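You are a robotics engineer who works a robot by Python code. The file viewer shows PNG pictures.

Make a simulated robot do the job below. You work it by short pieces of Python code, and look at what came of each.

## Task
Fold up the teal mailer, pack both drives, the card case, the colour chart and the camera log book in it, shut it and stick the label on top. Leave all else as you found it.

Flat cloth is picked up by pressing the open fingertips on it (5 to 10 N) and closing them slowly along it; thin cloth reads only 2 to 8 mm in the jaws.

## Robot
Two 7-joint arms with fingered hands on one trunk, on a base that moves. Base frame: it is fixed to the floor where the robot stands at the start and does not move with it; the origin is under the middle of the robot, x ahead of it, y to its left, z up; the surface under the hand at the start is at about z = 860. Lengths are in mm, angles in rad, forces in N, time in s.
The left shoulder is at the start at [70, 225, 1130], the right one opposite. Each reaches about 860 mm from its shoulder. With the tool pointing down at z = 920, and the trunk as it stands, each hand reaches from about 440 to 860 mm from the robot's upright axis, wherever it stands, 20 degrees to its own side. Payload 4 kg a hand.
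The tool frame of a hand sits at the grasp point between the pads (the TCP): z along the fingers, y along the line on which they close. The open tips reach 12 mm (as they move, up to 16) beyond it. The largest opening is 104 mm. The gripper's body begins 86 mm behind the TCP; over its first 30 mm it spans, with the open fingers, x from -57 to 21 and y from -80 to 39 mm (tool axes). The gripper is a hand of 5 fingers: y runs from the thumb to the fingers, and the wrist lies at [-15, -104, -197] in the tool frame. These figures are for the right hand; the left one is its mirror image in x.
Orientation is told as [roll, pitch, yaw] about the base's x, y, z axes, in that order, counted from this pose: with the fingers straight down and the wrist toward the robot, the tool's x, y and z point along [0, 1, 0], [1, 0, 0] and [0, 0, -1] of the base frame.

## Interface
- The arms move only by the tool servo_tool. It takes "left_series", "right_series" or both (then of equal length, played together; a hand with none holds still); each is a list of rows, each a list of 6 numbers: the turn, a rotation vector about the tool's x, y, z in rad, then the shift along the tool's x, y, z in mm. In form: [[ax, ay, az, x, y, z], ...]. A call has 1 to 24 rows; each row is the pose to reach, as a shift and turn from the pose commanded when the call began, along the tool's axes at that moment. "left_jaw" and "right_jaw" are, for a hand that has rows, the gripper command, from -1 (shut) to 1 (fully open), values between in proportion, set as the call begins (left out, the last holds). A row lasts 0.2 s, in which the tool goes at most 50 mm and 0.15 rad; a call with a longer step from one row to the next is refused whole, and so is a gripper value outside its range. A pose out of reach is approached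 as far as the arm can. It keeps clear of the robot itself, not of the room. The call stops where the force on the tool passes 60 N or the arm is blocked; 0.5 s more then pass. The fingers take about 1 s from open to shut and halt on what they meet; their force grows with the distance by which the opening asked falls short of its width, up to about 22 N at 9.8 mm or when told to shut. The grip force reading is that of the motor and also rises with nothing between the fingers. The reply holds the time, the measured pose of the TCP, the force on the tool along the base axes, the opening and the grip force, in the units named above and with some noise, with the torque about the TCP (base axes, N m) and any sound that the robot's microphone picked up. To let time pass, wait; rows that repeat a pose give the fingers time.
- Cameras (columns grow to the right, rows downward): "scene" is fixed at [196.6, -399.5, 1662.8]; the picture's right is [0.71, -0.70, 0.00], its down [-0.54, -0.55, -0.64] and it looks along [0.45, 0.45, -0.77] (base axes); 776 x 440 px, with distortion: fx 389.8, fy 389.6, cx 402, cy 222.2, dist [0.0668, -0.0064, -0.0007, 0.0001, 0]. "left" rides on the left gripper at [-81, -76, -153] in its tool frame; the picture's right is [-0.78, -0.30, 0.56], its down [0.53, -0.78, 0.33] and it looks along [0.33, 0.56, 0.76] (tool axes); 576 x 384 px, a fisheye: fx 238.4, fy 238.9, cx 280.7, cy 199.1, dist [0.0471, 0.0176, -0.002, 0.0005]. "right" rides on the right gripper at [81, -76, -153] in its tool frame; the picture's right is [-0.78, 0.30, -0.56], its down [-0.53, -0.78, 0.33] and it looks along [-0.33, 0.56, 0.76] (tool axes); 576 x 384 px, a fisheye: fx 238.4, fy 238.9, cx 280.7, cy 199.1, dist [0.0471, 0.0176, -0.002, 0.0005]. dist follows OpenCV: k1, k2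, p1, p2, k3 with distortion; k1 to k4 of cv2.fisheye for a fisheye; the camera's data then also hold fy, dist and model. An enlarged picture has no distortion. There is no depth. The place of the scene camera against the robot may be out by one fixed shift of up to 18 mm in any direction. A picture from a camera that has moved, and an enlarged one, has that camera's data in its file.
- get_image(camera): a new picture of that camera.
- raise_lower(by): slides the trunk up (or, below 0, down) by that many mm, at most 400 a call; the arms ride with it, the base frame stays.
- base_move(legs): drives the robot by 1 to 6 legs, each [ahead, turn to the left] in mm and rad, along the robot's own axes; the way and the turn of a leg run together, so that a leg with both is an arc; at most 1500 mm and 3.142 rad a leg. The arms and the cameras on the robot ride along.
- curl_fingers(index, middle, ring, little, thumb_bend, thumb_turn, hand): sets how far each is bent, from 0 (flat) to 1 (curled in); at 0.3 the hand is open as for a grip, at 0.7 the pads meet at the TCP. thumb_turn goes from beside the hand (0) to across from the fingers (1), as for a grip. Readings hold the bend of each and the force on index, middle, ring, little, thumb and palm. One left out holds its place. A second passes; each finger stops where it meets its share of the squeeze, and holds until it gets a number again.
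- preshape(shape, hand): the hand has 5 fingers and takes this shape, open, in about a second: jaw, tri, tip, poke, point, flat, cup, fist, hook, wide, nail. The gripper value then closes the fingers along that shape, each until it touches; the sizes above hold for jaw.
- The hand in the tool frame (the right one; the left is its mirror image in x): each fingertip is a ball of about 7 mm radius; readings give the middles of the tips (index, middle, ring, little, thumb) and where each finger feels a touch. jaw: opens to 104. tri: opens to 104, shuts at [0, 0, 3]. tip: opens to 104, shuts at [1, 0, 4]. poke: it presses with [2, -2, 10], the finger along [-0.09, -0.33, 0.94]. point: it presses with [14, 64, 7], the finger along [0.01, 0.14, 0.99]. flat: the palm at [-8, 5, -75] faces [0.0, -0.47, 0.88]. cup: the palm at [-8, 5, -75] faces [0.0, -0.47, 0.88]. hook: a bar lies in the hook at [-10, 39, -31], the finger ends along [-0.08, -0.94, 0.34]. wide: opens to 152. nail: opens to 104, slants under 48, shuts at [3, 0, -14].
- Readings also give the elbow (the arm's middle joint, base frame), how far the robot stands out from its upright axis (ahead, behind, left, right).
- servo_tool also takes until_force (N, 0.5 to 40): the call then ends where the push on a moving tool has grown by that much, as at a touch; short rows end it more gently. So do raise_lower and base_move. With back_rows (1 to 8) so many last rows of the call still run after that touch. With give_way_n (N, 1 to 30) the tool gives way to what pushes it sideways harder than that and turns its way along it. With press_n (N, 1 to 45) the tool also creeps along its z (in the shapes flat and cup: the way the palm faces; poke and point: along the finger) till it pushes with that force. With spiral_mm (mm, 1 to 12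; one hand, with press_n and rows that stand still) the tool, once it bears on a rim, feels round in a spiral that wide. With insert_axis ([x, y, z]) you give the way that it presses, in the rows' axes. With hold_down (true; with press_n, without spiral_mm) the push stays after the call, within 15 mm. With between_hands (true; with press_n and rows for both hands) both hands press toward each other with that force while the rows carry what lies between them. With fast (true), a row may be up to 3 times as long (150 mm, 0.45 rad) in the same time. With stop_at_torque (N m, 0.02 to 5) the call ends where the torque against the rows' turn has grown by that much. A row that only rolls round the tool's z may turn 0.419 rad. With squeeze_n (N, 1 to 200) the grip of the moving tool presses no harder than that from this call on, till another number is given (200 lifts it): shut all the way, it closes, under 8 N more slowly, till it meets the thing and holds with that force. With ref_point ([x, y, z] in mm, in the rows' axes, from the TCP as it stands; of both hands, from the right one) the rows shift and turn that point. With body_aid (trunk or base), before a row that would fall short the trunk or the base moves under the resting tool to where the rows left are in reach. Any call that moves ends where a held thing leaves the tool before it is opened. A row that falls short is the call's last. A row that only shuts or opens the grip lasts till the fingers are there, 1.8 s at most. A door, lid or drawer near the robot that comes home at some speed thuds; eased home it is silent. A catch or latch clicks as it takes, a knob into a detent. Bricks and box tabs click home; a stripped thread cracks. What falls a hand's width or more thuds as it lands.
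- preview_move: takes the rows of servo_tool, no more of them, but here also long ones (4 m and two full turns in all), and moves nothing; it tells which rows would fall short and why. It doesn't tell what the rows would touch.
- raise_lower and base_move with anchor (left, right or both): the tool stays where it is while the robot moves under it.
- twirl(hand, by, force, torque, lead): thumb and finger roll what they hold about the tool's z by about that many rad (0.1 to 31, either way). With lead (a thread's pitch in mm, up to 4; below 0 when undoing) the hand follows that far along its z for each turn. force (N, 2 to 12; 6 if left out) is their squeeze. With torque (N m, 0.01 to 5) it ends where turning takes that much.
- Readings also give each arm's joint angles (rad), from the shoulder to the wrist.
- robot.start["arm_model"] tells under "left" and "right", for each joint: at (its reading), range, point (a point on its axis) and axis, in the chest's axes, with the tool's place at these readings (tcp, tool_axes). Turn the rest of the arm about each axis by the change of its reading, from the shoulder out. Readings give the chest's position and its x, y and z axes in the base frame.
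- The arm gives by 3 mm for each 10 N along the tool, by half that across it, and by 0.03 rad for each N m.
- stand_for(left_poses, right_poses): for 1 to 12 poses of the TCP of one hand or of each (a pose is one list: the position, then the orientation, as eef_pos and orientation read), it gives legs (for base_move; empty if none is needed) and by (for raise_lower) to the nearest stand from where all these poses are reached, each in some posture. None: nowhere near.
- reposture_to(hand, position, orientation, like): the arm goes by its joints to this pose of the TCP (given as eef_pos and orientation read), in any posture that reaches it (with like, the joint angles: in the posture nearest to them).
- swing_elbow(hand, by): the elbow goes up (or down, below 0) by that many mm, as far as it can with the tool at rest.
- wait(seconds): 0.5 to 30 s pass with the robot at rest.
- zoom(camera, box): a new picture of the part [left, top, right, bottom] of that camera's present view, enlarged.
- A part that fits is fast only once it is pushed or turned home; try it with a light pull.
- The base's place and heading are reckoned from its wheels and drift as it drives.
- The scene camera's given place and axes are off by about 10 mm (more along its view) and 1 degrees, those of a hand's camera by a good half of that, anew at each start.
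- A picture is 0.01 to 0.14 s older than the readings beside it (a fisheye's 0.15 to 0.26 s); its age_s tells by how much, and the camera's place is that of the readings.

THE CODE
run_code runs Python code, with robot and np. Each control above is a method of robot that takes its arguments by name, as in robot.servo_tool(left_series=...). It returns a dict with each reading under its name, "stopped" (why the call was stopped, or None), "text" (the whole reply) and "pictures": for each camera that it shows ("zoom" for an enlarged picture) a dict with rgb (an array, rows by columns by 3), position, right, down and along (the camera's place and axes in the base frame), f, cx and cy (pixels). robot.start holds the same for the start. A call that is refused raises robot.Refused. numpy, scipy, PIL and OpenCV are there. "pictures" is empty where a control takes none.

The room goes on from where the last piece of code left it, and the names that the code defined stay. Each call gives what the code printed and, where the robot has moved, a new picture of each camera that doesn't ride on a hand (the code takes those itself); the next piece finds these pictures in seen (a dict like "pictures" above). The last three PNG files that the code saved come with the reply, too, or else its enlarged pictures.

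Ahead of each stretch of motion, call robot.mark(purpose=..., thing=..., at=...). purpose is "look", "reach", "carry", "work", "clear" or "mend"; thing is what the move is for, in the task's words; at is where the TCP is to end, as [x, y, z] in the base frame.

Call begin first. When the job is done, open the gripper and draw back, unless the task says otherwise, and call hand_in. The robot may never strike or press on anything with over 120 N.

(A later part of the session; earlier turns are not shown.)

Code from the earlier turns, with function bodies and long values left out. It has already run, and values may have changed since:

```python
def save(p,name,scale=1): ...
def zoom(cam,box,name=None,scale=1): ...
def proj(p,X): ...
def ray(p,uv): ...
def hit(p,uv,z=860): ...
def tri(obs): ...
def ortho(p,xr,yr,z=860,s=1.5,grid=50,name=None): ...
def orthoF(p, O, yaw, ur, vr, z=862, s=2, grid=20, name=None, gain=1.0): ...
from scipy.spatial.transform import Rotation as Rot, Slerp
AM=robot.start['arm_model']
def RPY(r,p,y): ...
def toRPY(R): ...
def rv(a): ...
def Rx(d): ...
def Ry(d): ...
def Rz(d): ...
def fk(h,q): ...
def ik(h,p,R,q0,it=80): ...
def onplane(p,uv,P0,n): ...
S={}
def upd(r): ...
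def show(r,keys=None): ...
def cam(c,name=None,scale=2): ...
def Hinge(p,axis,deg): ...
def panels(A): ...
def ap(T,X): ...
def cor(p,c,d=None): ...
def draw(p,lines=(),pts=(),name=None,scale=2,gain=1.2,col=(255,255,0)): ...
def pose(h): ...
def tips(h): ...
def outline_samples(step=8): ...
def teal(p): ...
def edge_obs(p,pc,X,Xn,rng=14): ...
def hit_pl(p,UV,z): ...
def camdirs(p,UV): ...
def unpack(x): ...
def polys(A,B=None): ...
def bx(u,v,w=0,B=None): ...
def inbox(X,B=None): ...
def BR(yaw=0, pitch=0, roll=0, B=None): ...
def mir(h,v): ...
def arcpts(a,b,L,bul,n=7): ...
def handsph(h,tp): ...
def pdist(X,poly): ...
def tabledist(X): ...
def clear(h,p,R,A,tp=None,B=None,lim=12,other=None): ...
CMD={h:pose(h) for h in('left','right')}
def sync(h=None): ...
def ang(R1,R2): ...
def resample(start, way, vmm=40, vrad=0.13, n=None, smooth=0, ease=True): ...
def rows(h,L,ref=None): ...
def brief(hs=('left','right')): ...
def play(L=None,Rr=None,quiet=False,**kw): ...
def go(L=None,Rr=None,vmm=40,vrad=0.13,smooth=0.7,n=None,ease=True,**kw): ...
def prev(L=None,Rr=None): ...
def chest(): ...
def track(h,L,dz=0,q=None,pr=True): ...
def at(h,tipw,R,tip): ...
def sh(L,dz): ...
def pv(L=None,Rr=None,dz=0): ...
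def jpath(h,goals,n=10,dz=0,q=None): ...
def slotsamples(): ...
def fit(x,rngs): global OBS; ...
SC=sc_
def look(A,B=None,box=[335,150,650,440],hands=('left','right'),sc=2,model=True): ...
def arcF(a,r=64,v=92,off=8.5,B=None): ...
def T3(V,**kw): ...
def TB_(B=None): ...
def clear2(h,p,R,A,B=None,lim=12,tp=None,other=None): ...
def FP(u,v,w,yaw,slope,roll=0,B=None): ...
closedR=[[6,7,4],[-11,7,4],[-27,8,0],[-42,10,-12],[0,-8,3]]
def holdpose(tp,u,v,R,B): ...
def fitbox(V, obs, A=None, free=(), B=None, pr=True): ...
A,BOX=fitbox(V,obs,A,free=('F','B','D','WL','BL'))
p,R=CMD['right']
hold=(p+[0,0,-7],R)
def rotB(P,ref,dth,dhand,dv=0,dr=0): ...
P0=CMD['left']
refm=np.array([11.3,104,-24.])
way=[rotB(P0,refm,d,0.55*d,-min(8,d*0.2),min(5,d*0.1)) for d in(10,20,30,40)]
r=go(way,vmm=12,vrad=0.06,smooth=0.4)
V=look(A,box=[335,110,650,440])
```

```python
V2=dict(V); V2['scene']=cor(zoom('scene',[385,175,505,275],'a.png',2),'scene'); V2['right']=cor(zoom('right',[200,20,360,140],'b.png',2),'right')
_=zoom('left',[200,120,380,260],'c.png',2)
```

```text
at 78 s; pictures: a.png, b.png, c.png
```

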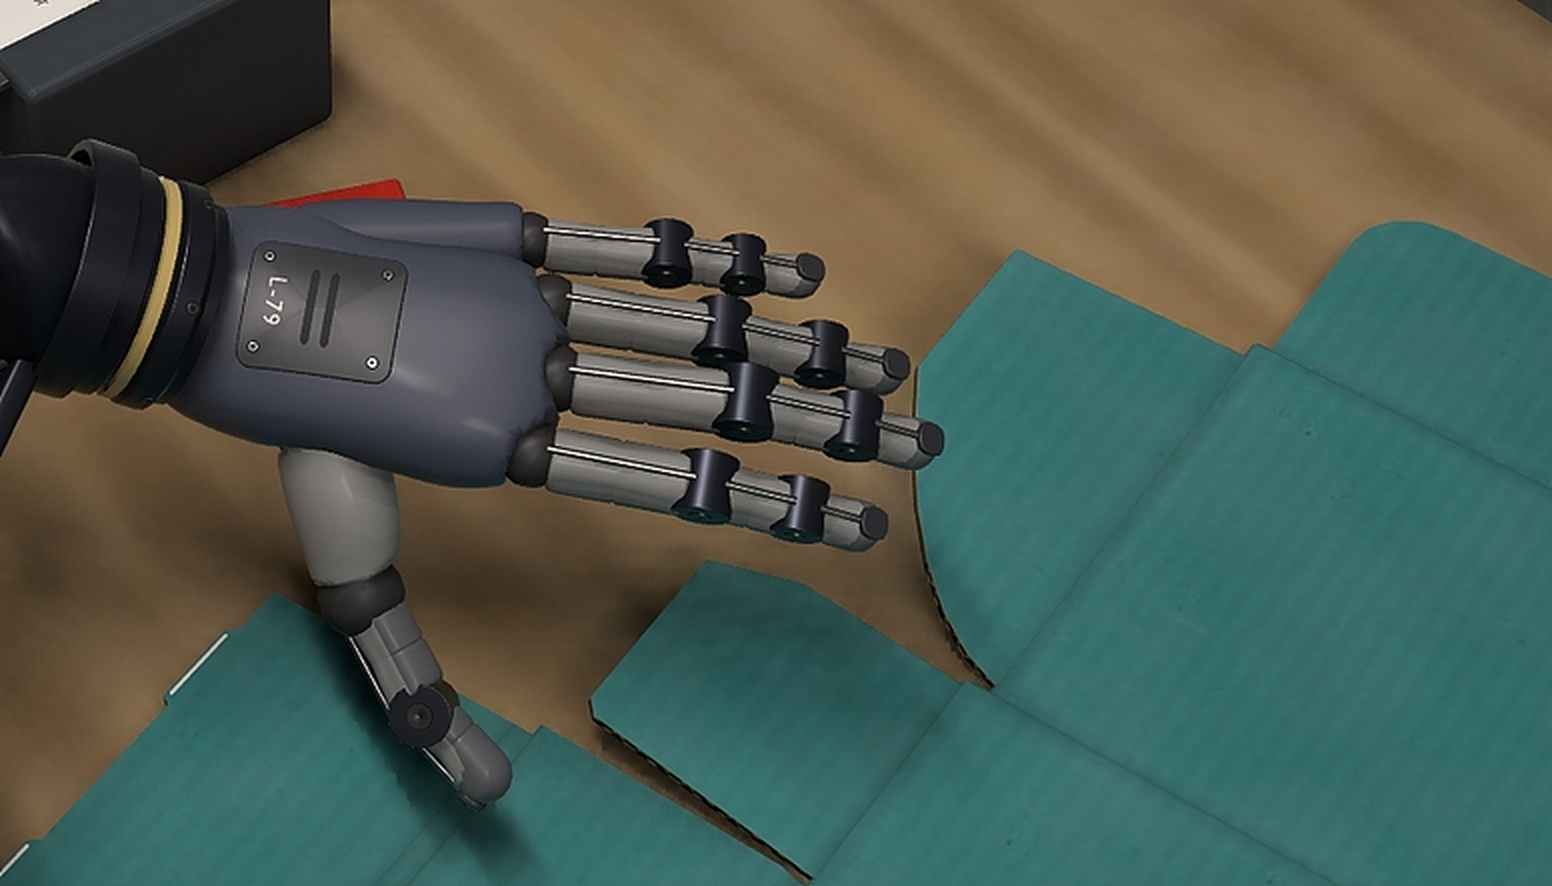

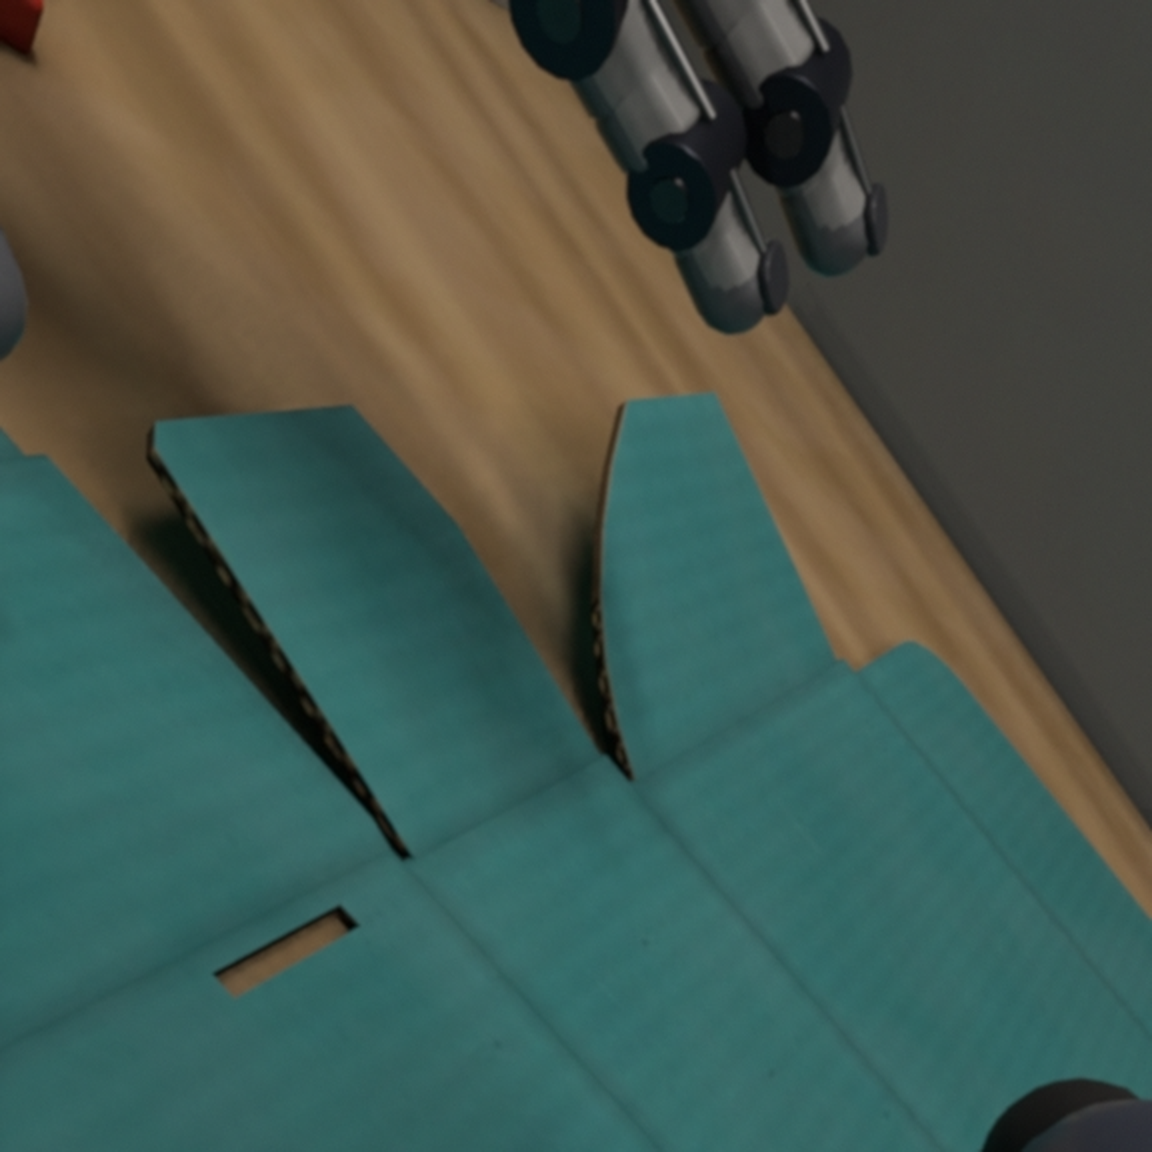

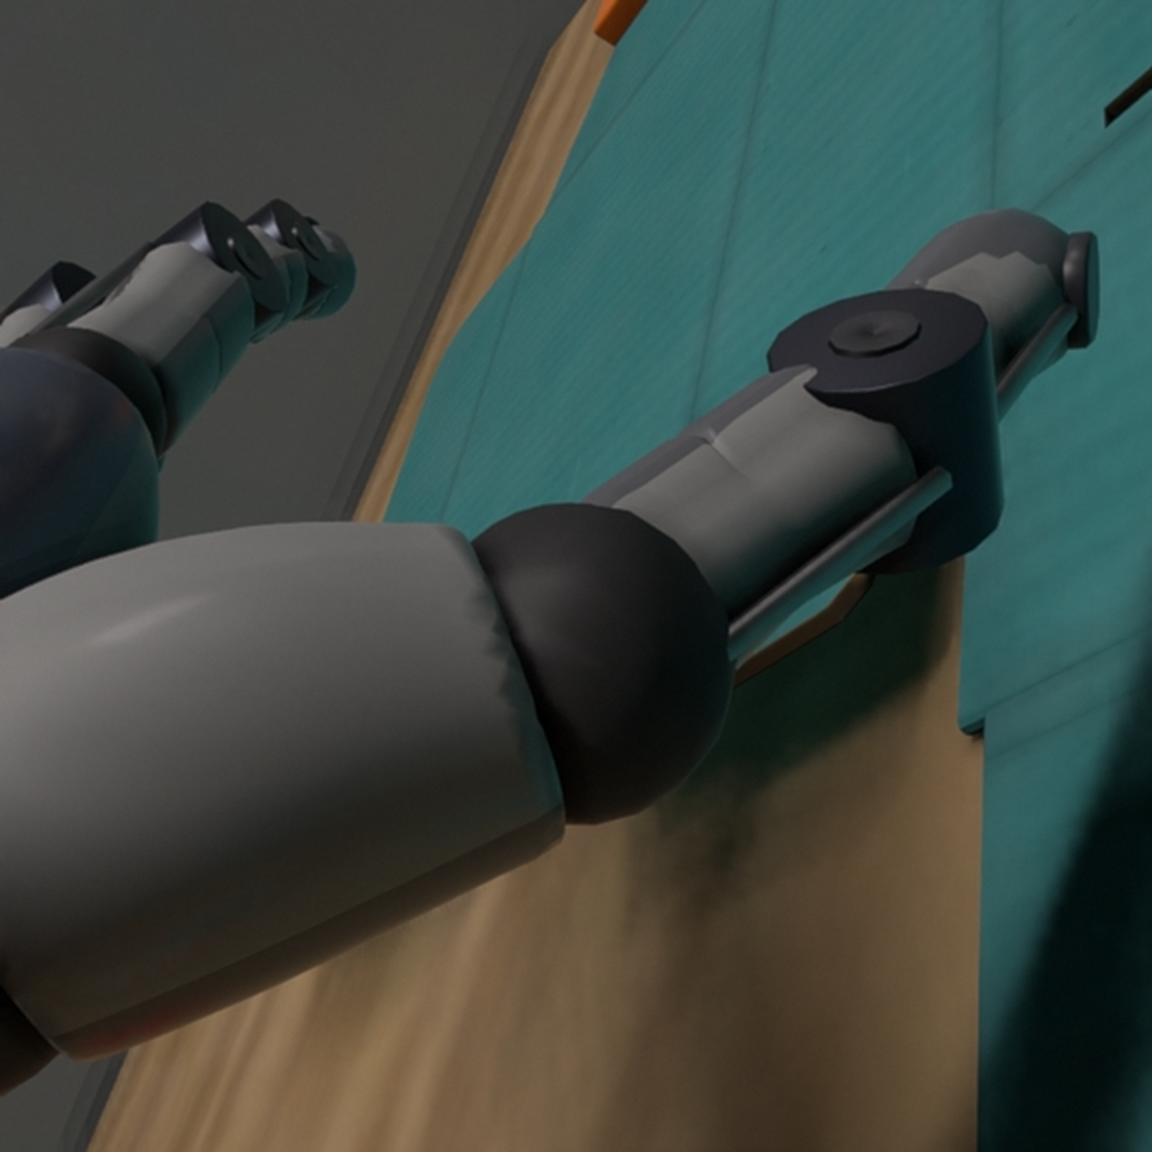

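```python
obs=[('scene',(1017,250),'WL',(298,191)),('scene',(916,371),'WL',(238,191)),('scene',(995,686),'D',(170,117)),('scene',(1255,345),'D',(330,117)),('scene',(706,561),'BL',(150,201)),('scene',(591,697),'BL',(91,201)),('scene',(809,881),'B',(85,123)),('scene',(275,594),'IL',(78,300.5)),('scene',(541,726),'OL',(84.7,211)),
('right',(714,394),'WL',(298,191)),('right',(625,402),'WL',(238,191)),('right',(633,779),'D',(170,117)),('right',(352,406),'BL',(150,201)),('right',(156,423),'BL',(91,201)),('right',(410,857),'B',(85,123)),('right',(46,456),'OL',(84.7,211)),('right',(348,916),'base',(61,119)),('right',(225,985),'base',(27,119))]
A,Bt=fitbox(V2,obs,dict(A,B=2,D=-2,WL=12,BL=15),free=('B','D','WL','BL'))
P=polys(A); print(inbox(P['WL']).round(1)); print(inbox(P['BL']).round(1))
print(T3(V2,scene=(916,371),right=(625,402)),T3(V2,scene=(706,561),right=(352,406)))
```

```text
{'x': 573.8, 'y': -258.4, 'yaw': 8.6, 'z': 861.7} {'F': 84.4, 'B': 1.1, 'D': -1.5, 'WL': 21.2, 'BL': 12.0} [0.7 1.3 1.4 0.3 1.1 0.1 0.7 1.6 0.4 0.7 0.6 0.7 1.  1.  1.5 0.8 1.1 1.3]
[[166.9 114.9   1.6]
 [171.9 131.4   8. ]
 [181.7 146.   13.6]
 [204.4 166.2  21.3]
 [233.9 182.7  27.5]
 [292.8 182.7  27.1]
 [316.2 114.9   0.8]]
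[[ 84.5 120.8   0.1]
 [ 84.2 191.9  15.2]
 [ 89.  195.7  16.1]
 [147.  195.7  17.2]
 [159.4 170.7  12.1]
 [163.  120.8   1.6]]
(array([775.78, -44.63, 890.48]), array([0.3, 0.3])) (array([688.03, -43.32, 879.83]), array([0.2, 0.2]))
at 78 s; pictures: none, as the robot has not moved
```

```python
BOX=Bt; A['BL']=12
def wingpose(th,phi,phih,psi,D=8,q=(245,166),side=1,B=None):
    n='WL' if side>0 else 'WR'; T0=TB_(B)
    X=ap(T0,ap(panels({'B':th,'D':D,n:phi})[n][0],[q[0],q[1]*side,0])*SC)
    M=T0[:3,:3]@panels({'B':th,'D':D,n:phih})[n][0][:3,:3]
    er=M[:,0]; eo=M[:,1]*side; nw=M[:,2]; z=-eo*np.cos(np.radians(psi))+er*np.sin(np.radians(psi))
    return X,np.array([np.cross(nw,z),nw,z]).T
closedL=[mir('left',t) for t in closedR]
def jawtips(h,gap):
    f=gap/104.; o=np.array([[6,59,3],[-11,59,4],[-28,60,0],[-43,57,-19],[0,-60,2]],float); c=np.array(closedR,float)
    return [mir(h,t) for t in c+(o-c)*f]
q=None
for th,psi,phih in((8,45,45),(25,42,43),(45,35,42),(70,22,40),(95,5,40),(110,-8,40),(121,-18,40)):
    w=wingpose(th,34,phih,psi); print(th,inbox(w[0]).round(),clear2('left',*w,dict(A,B=th,D=8,WL=34),tp=closedL,lim=25,other=CMD['right']),'R:',clear('right',*pose('right'),dict(A,B=th,D=8,WL=34),lim=5))
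    q=track('left',[w],q=q)
```

```text
8 [229. 155.  58.] {'WL': ('iT', -2), 'OL': ('cam', 21), 'SL': ('cam', 15), 'IL': ('cam', -17), 'table': ('cam', -26), 'cards': ('wrist', 9)} R: {'base': ('iT', -1), 'table': ('iT', 1)}
  q [ 0.88 -0.01  0.46  0.37  1.51 -1.28 -2.75] e 35 0.02 margin 0.25 elbow [ 336.  232. 1057.] wrist [619. 273. 935.]
25 [206. 155.  99.] {'WL': ('iT', -2), 'SL': ('cam', 21), 'IL': ('cam', -16), 'table': ('cam', -26), 'cards': ('wrist', 20)} R: {'base': ('iT', -1), 'table': ('iT', 1)}
  q [ 0.89 -0.    0.55  0.37  1.52 -1.46 -2.87] e 26 0.09 margin 0.13 elbow [ 337.  235. 1057.] wrist [617. 284. 933.]
45 [165. 155. 136.] {'WL': ('iT', -2), 'IL': ('cam', -27), 'table': ('cam', -25)} R: {'base': ('iT', -1), 'table': ('iT', 1)}
  q [ 1.    0.08  0.55  0.13  1.49 -1.66 -2.96] e 13 0.32 margin 0.04 elbow [ 355.  263. 1090.] wrist [625. 300. 939.]
70 [ 99. 155. 158.] {'WL': ('iT', -2), 'IL': ('cam', -4), 'table': ('cam', -3)} R: {'base': ('iT', -1), 'table': ('iT', 1)}
  q [ 0.72  0.04  0.32  0.77  1.67 -1.8  -2.96] e 9 0.23 margin 0.04 elbow [ 302.  243. 1018.] wrist [600. 316. 969.]
95 [ 31. 155. 151.] {'WL': ('iT', -2), 'table': ('cam', 20)} R: {'base': ('iT', -1), 'table': ('iT', 1)}
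  q [ 0.48  0.06  0.24  1.25  1.64 -1.81 -2.96] e 10 0.27 margin 0.04 elbow [239. 251. 969.] wrist [539. 326. 999.]
110 [ -6. 155. 133.] {'WL': ('mT', -2)} R: {'base': ('iT', -1), 'table': ('iT', 1)}
  q [ 0.31  0.14  0.15  1.51  1.62 -1.69 -2.96] e 12 0.32 margin 0.04 elbow [187. 274. 947.] wrist [ 487.  324. 1010.]
121 [-30. 155. 113.] {'FL': ('i1', -1), 'WL': ('mT', -2)} R: {'base': ('iT', -1), 'D': ('palm', -6), 'table': ('iT', 1)}
  q [ 0.17  0.23  0.06  1.68  1.6  -1.52 -2.96] e 14 0.37 margin 0.04 elbow [143. 303. 939.] wrist [ 445.  317. 1009.]
at 78 s; pictures: none, as the robot has not moved
```

```python
def wingJ(*a,**k):
    X,R=wingpose(*a,**k); return X,R@np.diag([-1,-1,1.])
def ikbest(h,p,R,dz=0,n=12,seed=0):
    c,Rc=chest(); c=c+[0,0,dz]; rs=np.random.RandomState(seed); lo,hi=np.array(AM[h]['range']).T; out=[]
    for i in range(n):
        q0=np.array([0.7,0.4,-0.6,1.3,rs.uniform(-2.5,2.5),rs.uniform(-1.5,1.5),rs.uniform(-2.8,2.8)])
        q,e1,e2,pts=ik(h,Rc.T@(p-c),Rc.T@R,q0,70); out.append((round(e1+300*e2),round(float(np.minimum(q-lo,hi-q).min()),2),q.round(2).tolist()))
    u={}
    for o in sorted(out): u.setdefault((o[2][5]>0,o[2][6]>0),o)
    return list(u.values())
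for th,psi,phih in((0,40,35),(25,35,35),(45,25,35),(70,10,35),(95,0,35),(121,0,35)):
    w=wingJ(th,32,phih,psi,D=8 if th else 0); tp=closedL if th else jawtips('left',40)
    print(th,inbox(w[0]).round(),'wrist',inbox(w[0]+w[1]@[15,-104,-197]).round(),clear2('left',*w,dict(A,B=th,D=8 if th else 0,WL=32),tp=tp,lim=25,other=CMD['right']))
    for o in ikbest('left',*w): print('   ',o)
print(S['left_joint angles'])
```

```text
0 [241. 156.  25.] wrist [102. 212. 192.] {'BL': ('l1', -2), 'WL': ('iT', 19), 'table': ('r4', -8)}
    (0, 0.12, [0.96, -0.28, 0.53, 0.67, -0.32, -1.02, 1.88])
    (0, 0.62, [1.22, 0.22, -1.52, 0.67, -1.87, 0.73, -0.56])
25 [207. 156.  98.] wrist [  7. 221. 175.] {'BL': ('l1', 2), 'WL': ('iT', -1)}
    (0, 0.36, [0.53, -0.05, -0.1, 1.29, 0.2, -0.77, 1.98])
    (0, 0.54, [1.41, 0.47, -2.03, 1.29, 0.07, -0.51, -2.3])
    (24, 0.04, [0.73, 0.37, -0.8, 1.29, -2.82, 0.65, -0.43])
    (100, 0.04, [1.64, 0.3, -2.49, 1.3, 2.82, 0.53, 1.43])
45 [166. 156. 135.] wrist [-40. 237. 168.] {'BL': ('l2', 14), 'WL': ('iT', -1)}
    (0, 0.04, [0.39, 0.1, -0.23, 1.51, -2.82, 0.59, -1.26])
    (0, 0.44, [0.38, 0.03, -0.14, 1.51, 0.35, -0.61, 1.76])
    (0, 0.7, [1.29, 0.63, -1.86, 1.51, -0.37, -0.63, -2.3])
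    (3, 0.04, [1.11, 0.66, -1.58, 1.51, 2.82, 0.58, 0.57])
70 [101. 156. 158.] wrist [-100.  253.  150.] {'WL': ('iT', -1)}
    (0, 0.31, [0.19, 0.1, -0.15, 1.71, -2.56, 0.42, -1.83])
    (0, 0.46, [0.74, 0.75, -1.21, 1.71, 2.4, 0.56, 0.36])
    (0, 0.54, [0.2, 0.14, -0.19, 1.71, 0.53, -0.39, 1.41])
    (0, 0.54, [1.08, 0.78, -1.68, 1.71, -0.78, -0.74, -2.47])
95 [ 32. 156. 151.] wrist [-157.  257.   92.] {'FL': ('fl', 19), 'WL': ('mT', -1)}
    (0, 0.43, [-0.02, 0.03, -0.05, 1.75, 1.79, -0.3, -0.21])
    (0, 0.72, [0.04, 0.32, -0.33, 1.75, 0.44, 0.11, 1.38])
    (112, 0.04, [-0.01, -0.17, 0.13, 1.75, -1.56, 0.52, -2.96])
    (267, 0.04, [0.32, 0.7, -0.85, 1.75, -1.57, -0.51, 2.96])
121 [-29. 156. 114.] wrist [-173.  257.  -22.] {'FL': ('t2', -8), 'WL': ('mT', -1), 'OL': ('palm', 11), 'SL': ('palm', 7), 'IL': ('palm', 1), 'table': ('fl', -9)}
    (0, 0.15, [-0.0, -0.25, 0.3, 1.4, 2.29, -1.09, -1.05])
    (0, 0.78, [0.08, 0.38, -0.56, 1.4, 0.41, 0.93, 1.3])
    (352, 0.04, [0.89, 0.67, -1.95, 1.43, -1.64, -1.57, 2.96])
    (371, 0.04, [0.24, -0.36, 0.91, 1.44, -1.4, 1.42, -2.96])
[0.604, 0.086, 0.211, 1.1, 1.019, -1.304, -1.665]
at 78 s; pictures: none, as the robot has not moved
```

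```python
FL=[88,97,91,72]
openL=[[-5.9,57.4,3.8],[10.6,59,4.1],[28,59,0.6],[42.7,56.8,-18.2],[0.6,-58.7,1.9]]
mT=np.array(openL[1])
def RJ(psi,slope,roll,B=None):
    # left hand palm up; fingers point to -v, turned by psi toward +u; roll>0 turns the palm toward the robot
    B=B or BOX
    return Rz(B['yaw'])@Ry(-roll)@Rz(psi-90)@Ry(slope)@np.array([[0,-1,0],[0,0,-1],[1,0,0.]]).T*1.0
print(np.linalg.det(RJ(0,0,0)))
def RJ(psi,slope,roll,tw=0,B=None):
    B=B or BOX; z=np.array([1,0,0.]); y=np.array([0,0,-1.]); M=np.array([np.cross(y,z),y,z]).T
    return Rz(B['yaw'])@Ry(-roll)@Rz(psi-90)@Ry(slope)@Rx(tw)@M
A0=dict(A,B=1,D=-1.5,WL=21,BL=12)
c,Rc=chest(); shL=c+Rc@np.array([69.8,224.9,0])
for psi in(25,35,45):
  for sl in(2,8):
    for tw in(-12,0,12):
      w=at('left',bx(250,156,8.5),RJ(psi,sl,0,tw),mT); W=w[0]+w[1]@[15,-104,-197]
      print(psi,sl,tw,'reach',round(np.linalg.norm(W-shL)),inbox(np.array(openL)@w[1].T+w[0])[:4].round().tolist(),clear2('left',*w,A0,tp=openL,lim=6))
```

```text
1.0
25 2 -12 reach 715 [[265.0, 163.0, 7.0], [250.0, 156.0, 8.0], [233.0, 152.0, 12.0], [213.0, 163.0, 18.0]] {'WL': ('l7', -7), 'table': ('m6', -2)}
25 2 0 reach 683 [[265.0, 163.0, 10.0], [250.0, 156.0, 8.0], [233.0, 152.0, 9.0], [212.0, 163.0, 11.0]] {'WL': ('l7', -3), 'table': ('m6', -2)}
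25 2 12 reach 654 [[264.0, 163.0, 14.0], [250.0, 156.0, 8.0], [233.0, 152.0, 5.0], [212.0, 163.0, 5.0]] {'WL': ('iT', -3), 'table': ('m6', -2)}
25 8 -12 reach 715 [[265.0, 163.0, 7.0], [250.0, 156.0, 8.0], [233.0, 151.0, 13.0], [213.0, 162.0, 20.0]] {'WL': ('lT', -7), 'table': ('m6', 0)}
25 8 0 reach 683 [[265.0, 163.0, 10.0], [250.0, 156.0, 8.0], [233.0, 152.0, 9.0], [212.0, 162.0, 14.0]] {'WL': ('l7', -6), 'table': ('m6', 0)}
25 8 12 reach 654 [[264.0, 162.0, 13.0], [250.0, 156.0, 8.0], [233.0, 152.0, 5.0], [212.0, 163.0, 7.0]] {'WL': ('i6', -4), 'table': ('rT', -1)}
35 2 -12 reach 683 [[263.0, 166.0, 7.0], [250.0, 156.0, 8.0], [234.0, 149.0, 12.0], [212.0, 156.0, 18.0]] {'WL': ('lT', -7), 'table': ('m6', -2)}
35 2 0 reach 654 [[263.0, 166.0, 10.0], [250.0, 156.0, 8.0], [234.0, 149.0, 9.0], [211.0, 156.0, 11.0]] {'WL': ('l7', -6), 'table': ('m6', -2)}
35 2 12 reach 628 [[263.0, 165.0, 14.0], [250.0, 156.0, 8.0], [234.0, 149.0, 5.0], [211.0, 156.0, 5.0]] {'WL': ('iT', -2), 'table': ('m6', -2)}
35 8 -12 reach 686 [[263.0, 166.0, 7.0], [250.0, 156.0, 8.0], [234.0, 149.0, 13.0], [213.0, 155.0, 20.0]] {'WL': ('rT', -7), 'table': ('m6', 0)}
35 8 0 reach 657 [[263.0, 166.0, 10.0], [250.0, 156.0, 8.0], [234.0, 149.0, 9.0], [211.0, 155.0, 14.0]] {'WL': ('l7', -8), 'table': ('m6', 0)}
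35 8 12 reach 630 [[263.0, 165.0, 13.0], [250.0, 156.0, 8.0], [234.0, 149.0, 5.0], [211.0, 156.0, 7.0]] {'WL': ('l6', -5), 'table': ('rT', -1)}
45 2 -12 reach 653 [[261.0, 168.0, 7.0], [250.0, 156.0, 8.0], [236.0, 146.0, 12.0], [213.0, 150.0, 18.0]] {'WL': ('rT', -7), 'table': ('m6', -2)}
45 2 0 reach 628 [[261.0, 168.0, 10.0], [250.0, 156.0, 8.0], [235.0, 146.0, 9.0], [212.0, 149.0, 11.0]] {'WL': ('l7', -8), 'table': ('m6', -2)}
45 2 12 reach 606 [[261.0, 167.0, 14.0], [250.0, 156.0, 8.0], [235.0, 147.0, 5.0], [212.0, 149.0, 5.0]] {'WL': ('l6', -5), 'table': ('m6', -2)}
45 8 -12 reach 659 [[261.0, 168.0, 7.0], [250.0, 156.0, 8.0], [236.0, 146.0, 13.0], [213.0, 149.0, 20.0]] {'WL': ('rT', -8), 'table': ('m6', 0)}
45 8 0 reach 634 [[262.0, 168.0, 10.0], [250.0, 156.0, 8.0], [235.0, 146.0, 9.0], [212.0, 149.0, 14.0]] {'WL': ('lT', -8), 'table': ('m6', 0)}
45 8 12 reach 612 [[261.0, 167.0, 13.0], [250.0, 156.0, 8.0], [235.0, 147.0, 5.0], [211.0, 150.0, 7.0]] {'WL': ('l6', -9), 'table': ('rT', -1)}
at 78 s; pictures: none, as the robot has not moved
```

```python
def wingpt(th,phi,D,q=(260,163),off=8.5):
    T=TB_()@np.diag([SC,SC,SC,1.])@panels({'B':th,'D':D,'WL':phi})['WL'][0]
    return ap(T,[q[0],q[1],-off/SC])
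ent=at('left',bx(256,158,9),RJ(38,4,0,3),mT)
d=np.array([-np.sin(np.radians(38)),np.cos(np.radians(38))])
pre=at('left',bx(256+58*d[0],158+58*d[1],11),RJ(38,5,0,3),mT)
hi=at('left',bx(256+66*d[0],158+66*d[1],60),RJ(38,8,12,3),mT)
print(inbox(wingpt(0,21,0)))
tab=[(10,29,2,38,8),(22,33,8,35,20),(35,34,10,31,33),(50,33,10,25,46),(70,32,10,17,62),(90,31,11,10,74),(105,30,12,6,80),(120,30,13,4,84)]
lift=[at('left',wingpt(th,ph,D),RJ(psi,4,ro,0),mT) for th,ph,D,psi,ro in tab]
for w in (hi,pre,ent): print(clear2('left',*w,A0,tp=openL,lim=8))
for w,(th,ph,D,psi,ro) in zip(lift,tab): print(th,inbox(w[0]+w[1]@mT).round(),clear2('left',*w,dict(A,B=th,D=D,WL=ph),tp=openL,lim=15,other=CMD['right']))
q=np.array([0.96,-0.2,0.4,0.67,-0.3,-1.0,1.88]); q=track('left',[hi,pre,ent]+lift,dz=-124,q=q)
track('right',[CMD['right']],dz=-124)
```

```text
[255.32 160.11   8.25]
{}
{'table': ('m6', 1)}
{'WL': ('l6', -9), 'table': ('m6', -1)}
10 [249. 159.  47.] {'WL': ('l7', -8)}
22 [228. 157.  92.] {'WL': ('lT', -8)}
35 [201. 157. 125.] {'WL': ('lT', -8)}
50 [165. 157. 151.] {'WL': ('lT', -7)}
70 [109. 158. 170.] {'WL': ('lT', -6)}
90 [ 49. 158. 169.] {'WL': ('lT', -7)}
105 [  5. 158. 154.] {'WL': ('rT', -8)}
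120 [-33. 158. 128.] {'WL': ('rT', -6)}
  q [ 0.9   0.1   0.06  1.21  0.69 -1.44  2.14] e 0 0.00 margin 0.50 elbow [339. 260. 939.] wrist [ 613.  291. 1080.]
  q [ 0.99  0.22 -0.2   0.94  0.94 -1.34  2.23] e 0 0.00 margin 0.62 elbow [350. 294. 967.] wrist [ 649.  291. 1051.]
  q [ 1.13  0.15 -0.34  0.67  1.01 -1.18  2.19] e 0 0.00 margin 0.55 elbow [ 374.  267. 1005.] wrist [ 681.  246. 1045.]
  q [ 1.05  0.22 -0.37  0.91  1.07 -1.16  2.27] e 0 0.00 margin 0.62 elbow [360. 291. 985.] wrist [ 658.  253. 1066.]
  q [ 0.93  0.3  -0.36  1.22  1.1  -1.11  2.24] e 0 0.00 margin 0.70 elbow [336. 316. 955.] wrist [ 615.  259. 1080.]
  q [ 0.81  0.36 -0.32  1.44  1.13 -1.02  2.12] e 0 0.00 margin 0.77 elbow [309. 337. 929.] wrist [ 572.  268. 1078.]
  q [ 0.71  0.45 -0.3   1.62  1.23 -0.93  1.94] e 0 0.00 margin 0.85 elbow [280. 362. 913.] wrist [ 533.  280. 1074.]
  q [ 0.55  0.55 -0.27  1.84  1.33 -0.81  1.66] e 0 0.00 margin 0.67 elbow [235. 394. 897.] wrist [ 479.  292. 1061.]
  q [ 0.36  0.65 -0.21  2.04  1.41 -0.71  1.42] e 0 0.00 margin 0.48 elbow [182. 421. 887.] wrist [ 422.  301. 1043.]
  q [ 0.19  0.7  -0.15  2.16  1.45 -0.64  1.26] e 0 0.00 margin 0.36 elbow [136. 436. 883.] wrist [ 381.  305. 1022.]
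  q [-0.02  0.7  -0.08  2.23  1.53 -0.58  1.03] e 0 0.00 margin 0.28 elbow [ 85. 436. 874.] wrist [343. 307. 990.]
  q [ 1.02  0.51 -1.22  2.02  0.49 -1.47  1.07] e 0 0.00 margin 0.49 elbow [ 326. -369.  977.] wrist [ 402.  -76. 1045.]
at 78 s; pictures: none, as the robot has not moved
```

```python
robot.mark(purpose='mend',thing='teal mailer',at=list(map(float,pre[0])))
r=upd(robot.raise_lower(by=-122,anchor='both')); print(r['stopped']); brief(); print(S['left_joint angles'],S['left_elbow'],S['right_elbow'],S['chest position'])
print(CMD['right'][0],CMD['left'][0])
```

```text
None
L p [665.9 -13.9 890.1] box [127.5 228.1  28.4] err [-2.   0.8  0.9] 0.015 F [-0.5, 0.3, 0.2] gap 101.7 ff [0.0, 0.1, 0.0, 0.0, 0.0, 0.0]
R p [ 550.4 -244.7  873.6] box [-21.1  17.   11.9] err [ 0.4  0.7 12.8] 0.02 F [2.5, -2.9, 21.7] gap 0.2 ff [13.5, 5.2, 0.0, 0.0, 16.2, 0.0]
[0.698, 0.119, 0.164, 1.332, 0.99, -1.457, -1.365] [276.0, 10.5, 895.1] [411.2, -604.3, 953.4] [33.5, -311.7, 1132.5]
[ 550.  -245.4  860.8] [667.86 -14.75 889.21]
at 81 s; pictures: scene
```

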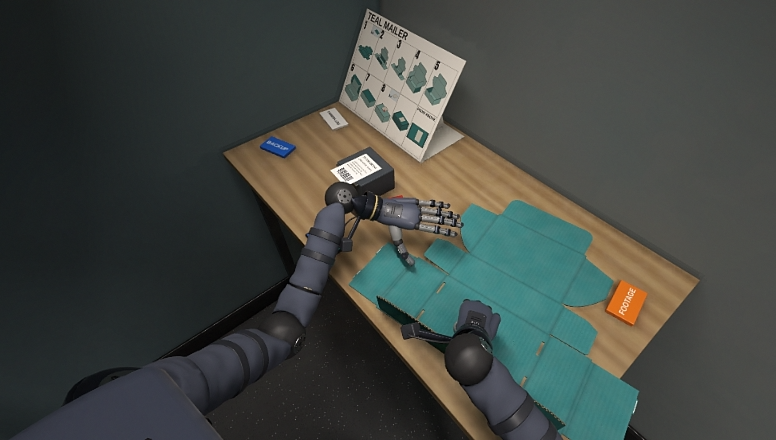

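```python
sync('left')
def jline(h,q1,q2,n=16,bump=(0,0,0),end=None):
    c,Rc=chest(); out=[]
    for t in np.linspace(0,1,n+1)[1:]:
        pp,RR,_,_=fk(h,q1+(q2-q1)*t); out.append((Rc@pp+c+np.array(bump)*np.sin(np.pi*t),Rc@RR))
    if end is not None: out[-1]=end
    return out
hi2=at('left',bx(256+70*d[0],158+70*d[1],85),RJ(38,8,20,3),mT)
q1=np.array(S['left_joint angles']); q2=track('left',[hi2],q=np.array([0.9,0.1,0.06,1.21,0.69,-1.44,2.14]))
J=jline('left',q1,q2,16,bump=(0,0,25),end=hi2)
for w in J: print(inbox(w[0]).round(),inbox(w[0]+w[1]@[11,105,-19]).round(),clear2('left',*w,A0,lim=25,other=CMD['right']))
print('end, flat fingers vs open',clear2('left',*hi2,A0,tp=openL,lim=40))
pv(J+[hi,pre,ent]+lift[::2])
```

```text
q [ 0.83  0.27 -0.15  1.33  0.91 -1.24  2.22] e 0 0.00 margin 0.68 elbow [319. 311. 933.] wrist [ 591.  293. 1083.]
[125. 224.  37.] [171. 153. 103.] {}
[123. 220.  47.] [185. 160. 112.] {}
[122. 215.  58.] [198. 169. 118.] {}
[122. 209.  70.] [210. 178. 122.] {}
[123. 204.  81.] [221. 188. 123.] {}
[126. 200.  93.] [229. 199. 122.] {}
[130. 196. 104.] [236. 209. 118.] {}
[136. 193. 114.] [240. 218. 112.] {}
[142. 192. 123.] [242. 227. 105.] {}
[150. 191. 131.] [242. 234.  96.] {}
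[158. 192. 137.] [240. 239.  86.] {}
[167. 194. 141.] [236. 243.  76.] {}
[176. 197. 144.] [231. 245.  66.] {}
[184. 202. 146.] [225. 244.  56.] {}
[193. 208. 146.] [218. 242.  47.] {}
[201. 214. 144.] [212. 237.  40.] {}
end, flat fingers vs open {}
left hand would fall short: row 16, 17, 18, 19, 20, 21 (row 16: joint 7 at its end (1 is at the shoulder); short by 3.0 mm and 0.75 rad; another posture of the arm reaches the last pose; with body_aid the robot looks for a place from which the rows are in reach)
at 81 s; pictures: scene
```

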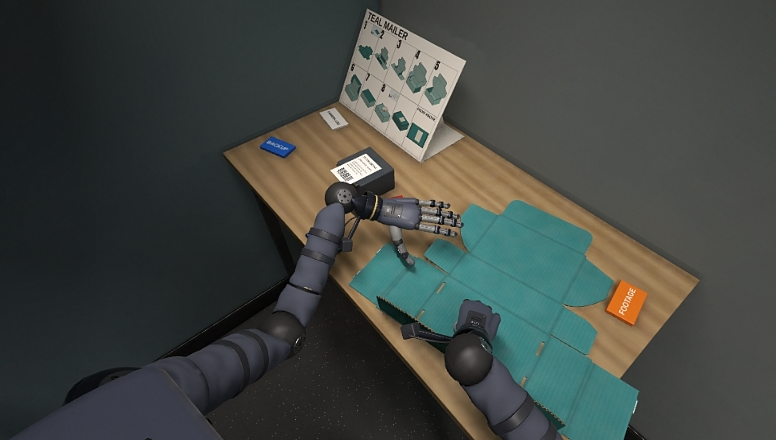

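```python
def rows(h,L,ref=None):
    p0,R0_=ref or CMD[h]; out=[]; last=np.zeros(3)
    for p,R in L:
        v=Rot.from_matrix(R0_.T@R).as_rotvec(); t=np.linalg.norm(v)
        if t>1e-6:
            v2=v/t*(t-2*np.pi)
            if np.linalg.norm(v2-last)<np.linalg.norm(v-last): v=v2
        last=v; out.append([float(x) for x in np.r_[v,R0_.T@(p-p0)]])
    return out
pv(J+[hi,pre,ent]+lift[::2])
robot.mark(purpose='mend',thing='teal mailer',at=list(map(float,pre[0])))
r=go(J[:9],vrad=0.14,smooth=0,quiet=True)
r=upd(robot.curl_fingers(index=0.3,middle=0.3,ring=0.28,little=1.0,thumb_bend=0.3,thumb_turn=0.97,hand='left'))
r=go(J[9:]+[hi,(pre[0]+[0,0,4],pre[1])],vrad=0.13,vmm=25,smooth=0.4)
print(S['left_fingertips'],S['left_bend'],S['left_elbow']); print(inbox(tips('left')))
V=look(A0,box=[335,150,650,440])
```

```text
every row is in reach
  >> right_touch: [[8.9, 6.4, 9.6], [-7.1, 1.9, 7.9], -, -, [0.6, -1.9, 7.3]] | left joints allow a turn about the tool's z of: [1.396, -1.571]
  >> right_touch: [[9.0, 6.7, 9.2], [-6.4, 1.5, 6.9], -, -, [0.3, -1.6, 6.6]] | left joints allow a turn about the tool's z of: [2.618, -0.524]
L p [769.2 -18.9 933.1] box [228.9 207.7  71.4] err [ 1.9  0.6 -3.2] 0.007 F [-0.5, 0.7, 0.2] gap 104.1 ff [0.1, 0.0, 0.0, 0.1, 0.0, 0.0]
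[[-6.0, 59.3, 2.3], [11.0, 58.9, 4.0], [28.2, 62.8, 0.0], [40.6, -15.8, -58.4], [-5.2, -60.4, 2.4]] [0.3, 0.3, 0.28, 0.96, 0.34, 0.95] [329.1, 35.7, 971.9]
[[234.4  215.24  12.49]
 [221.96 203.54  11.89]
 [205.84 196.62   7.48]
 [161.27 227.6   89.92]
 [235.1  203.18 131.58]]
at 90 s; pictures: scene, a.png, b.png, c.png
```

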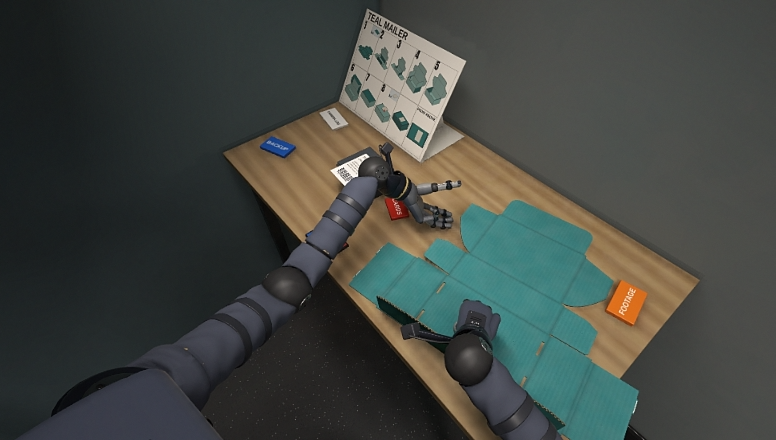

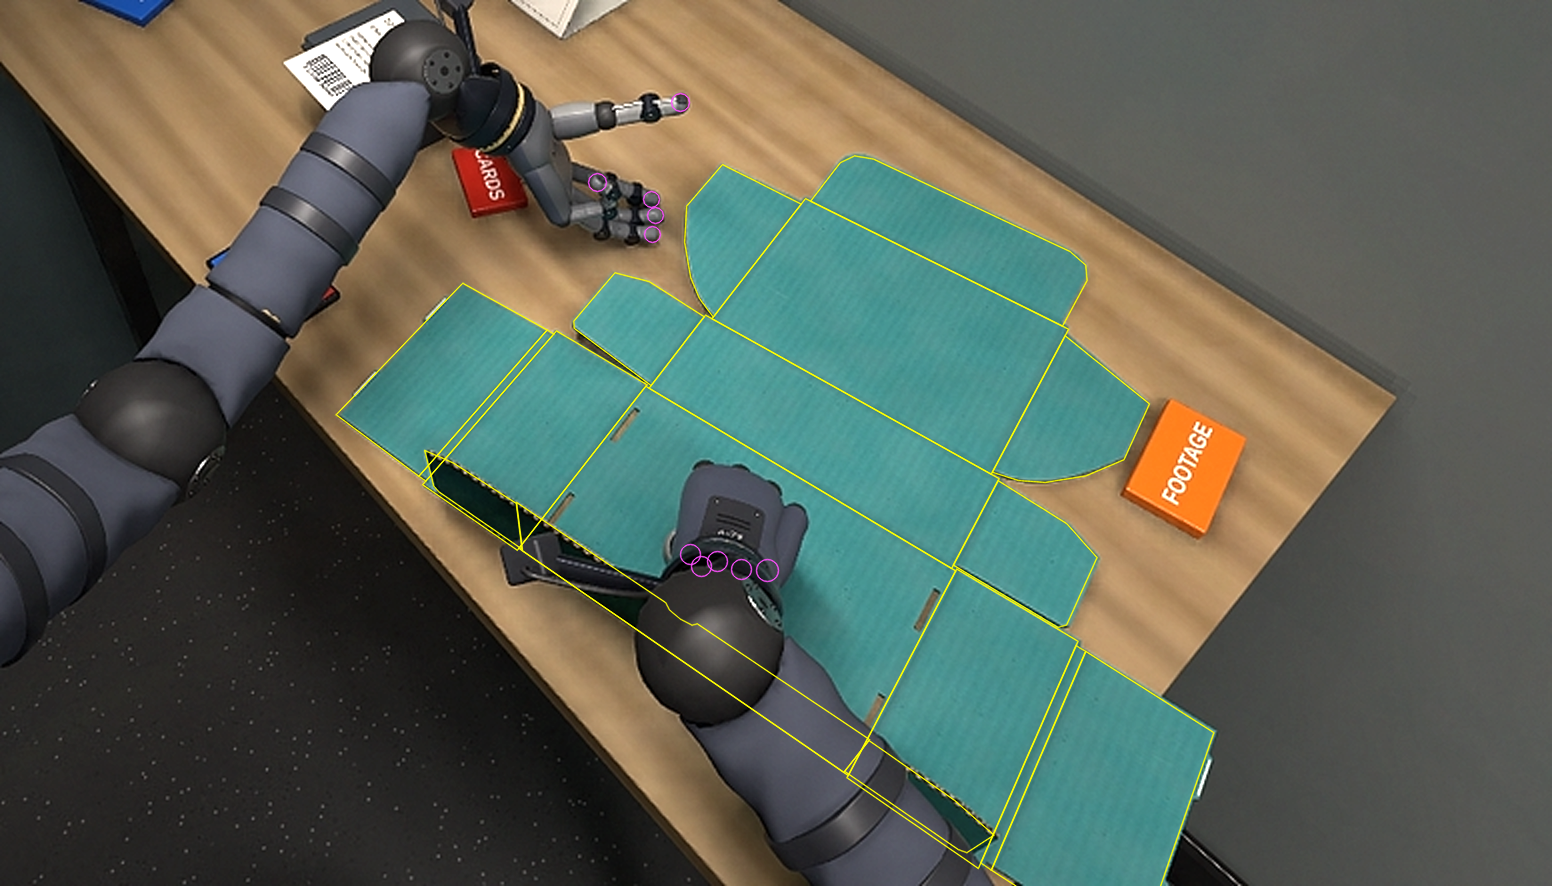

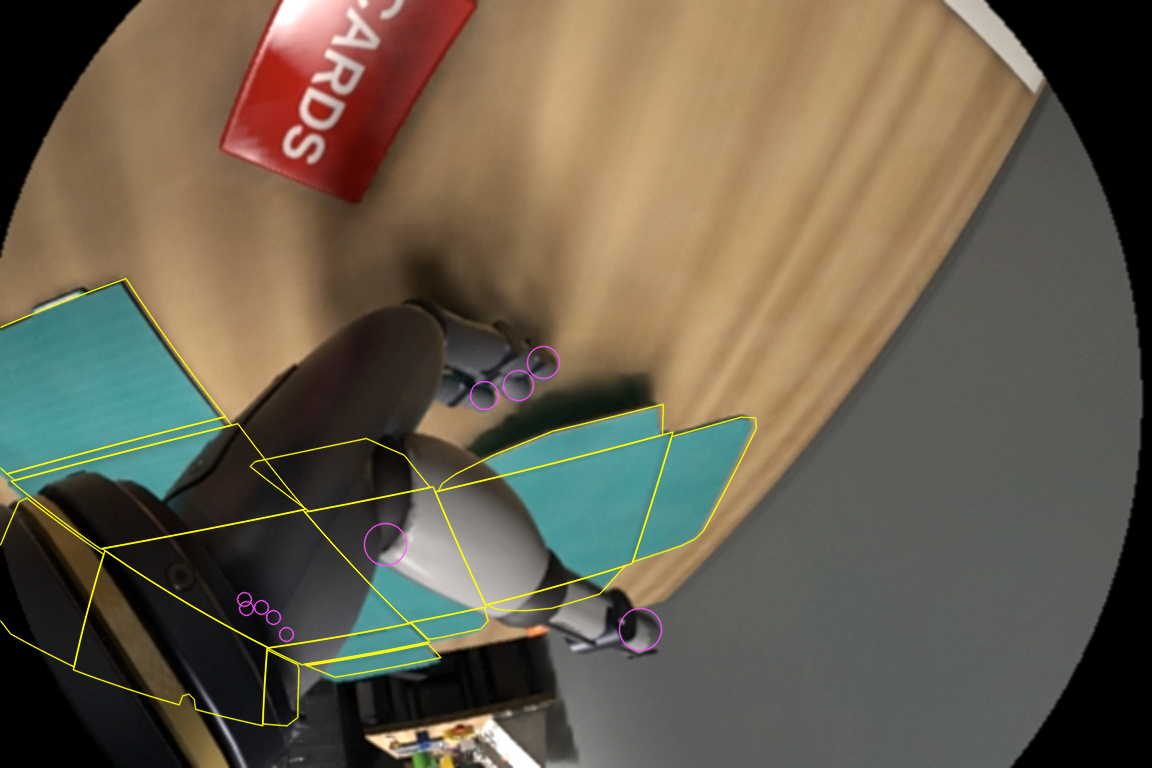

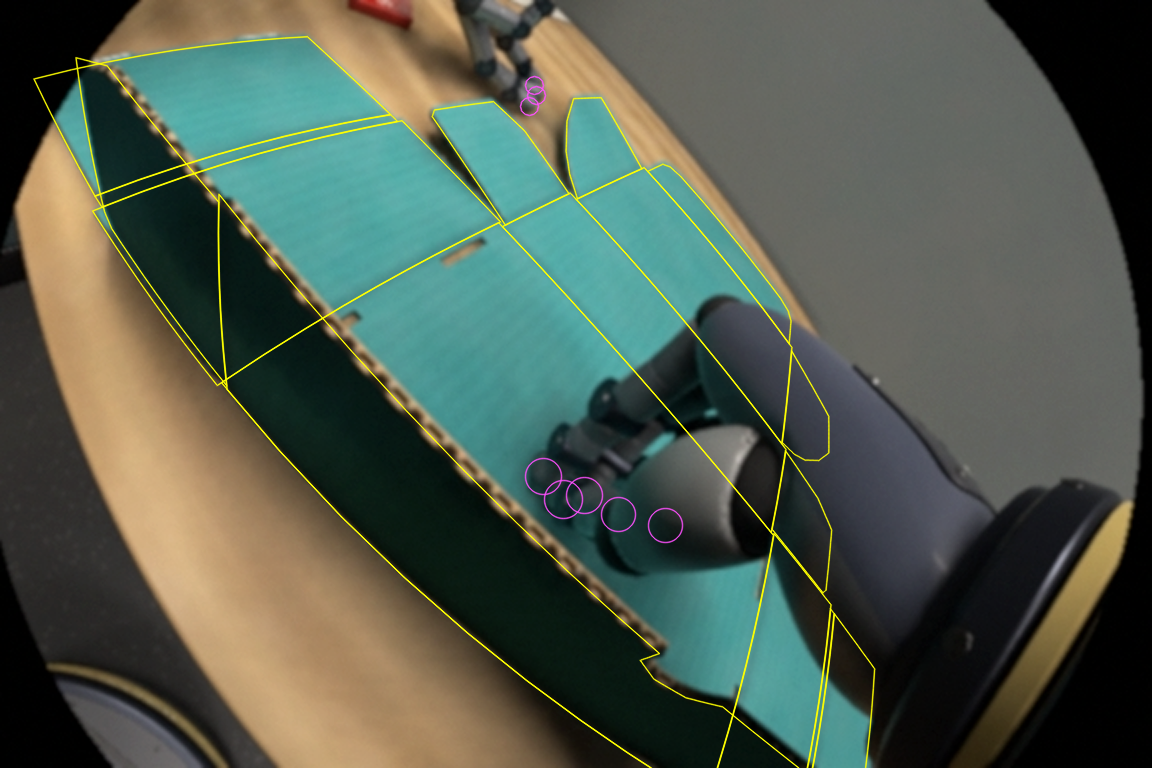

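```python
ent=at('left',bx(256,157,13.5),RJ(38,4,0,0),mT)
robot.mark(purpose='reach',thing='teal mailer',at=list(map(float,ent[0])))
r=go([ent],vmm=15,smooth=0); print(inbox(tips('left')))
lift=[at('left',wingpt(th,ph,D)+[0,0,2],RJ(psi,4,ro,0),mT) for th,ph,D,psi,ro in tab]
robot.mark(purpose='work',thing='teal mailer',at=list(map(float,lift[3][0])))
r=go(lift[:4],vmm=20,vrad=0.1,smooth=0.4); print(inbox(tips('left'))); brief(['right'])
A.update(B=50,D=10,WL=33)
V=look(A,box=[335,110,650,440])
```

```text
>> left_touch: [-, [11.5, 72.4, -12.2], -, -, -] | right_touch: [[9.1, 5.5, 9.0], [-7.0, 1.6, 6.8], -, -, [1.1, -1.6, 7.2]] | left joints allow a turn about the tool's z of: [2.269, -0.175]
L p [812.9 -58.4 932.3] box [266.2 162.1  70.6] err [ 2.  -1.1 -2. ] 0.003 F [-1.4, -0.3, 2.8] gap 104.1 ff [0.0, 3.1, 0.1, 0.1, 0.0, 0.0]
[[269.9  167.35  11.3 ]
 [257.53 155.56  11.54]
 [241.34 148.37   7.9 ]
 [191.09 188.36  85.91]
 [274.27 160.05 130.7 ]]
  >> right_touch: [[8.4, 5.7, 9.3], [-6.5, 1.7, 6.9], -, -, [1.2, -2.3, 6.8]] | left joints allow a turn about the tool's z of: [0.873, -1.745]
L p [ 679.   -79.6 1059.9] box [130.6 161.1 198.2] err [ 1.4 -0.5 -2.7] 0.004 F [-0.3, -0.3, 0.4] gap 104.2 ff [0.0, 0.0, 0.0, 0.1, 0.0, 0.0]
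[[176.61 165.19 160.41]
 [166.22 156.42 150.06]
 [155.68 153.76 135.72]
 [ 72.85 203.34 160.2 ]
 [ 92.54 157.52 245.28]]
R p [ 550.3 -244.6  873.6] box [-21.2  17.2  11.9] err [ 0.3  0.8 12.8] 0.02 F [1.6, -1.9, 23.9] gap 0.2 ff [15.4, 5.3, 0.0, 0.0, 15.9, 0.1]
at 94 s; pictures: scene, a.png, b.png, c.png
```

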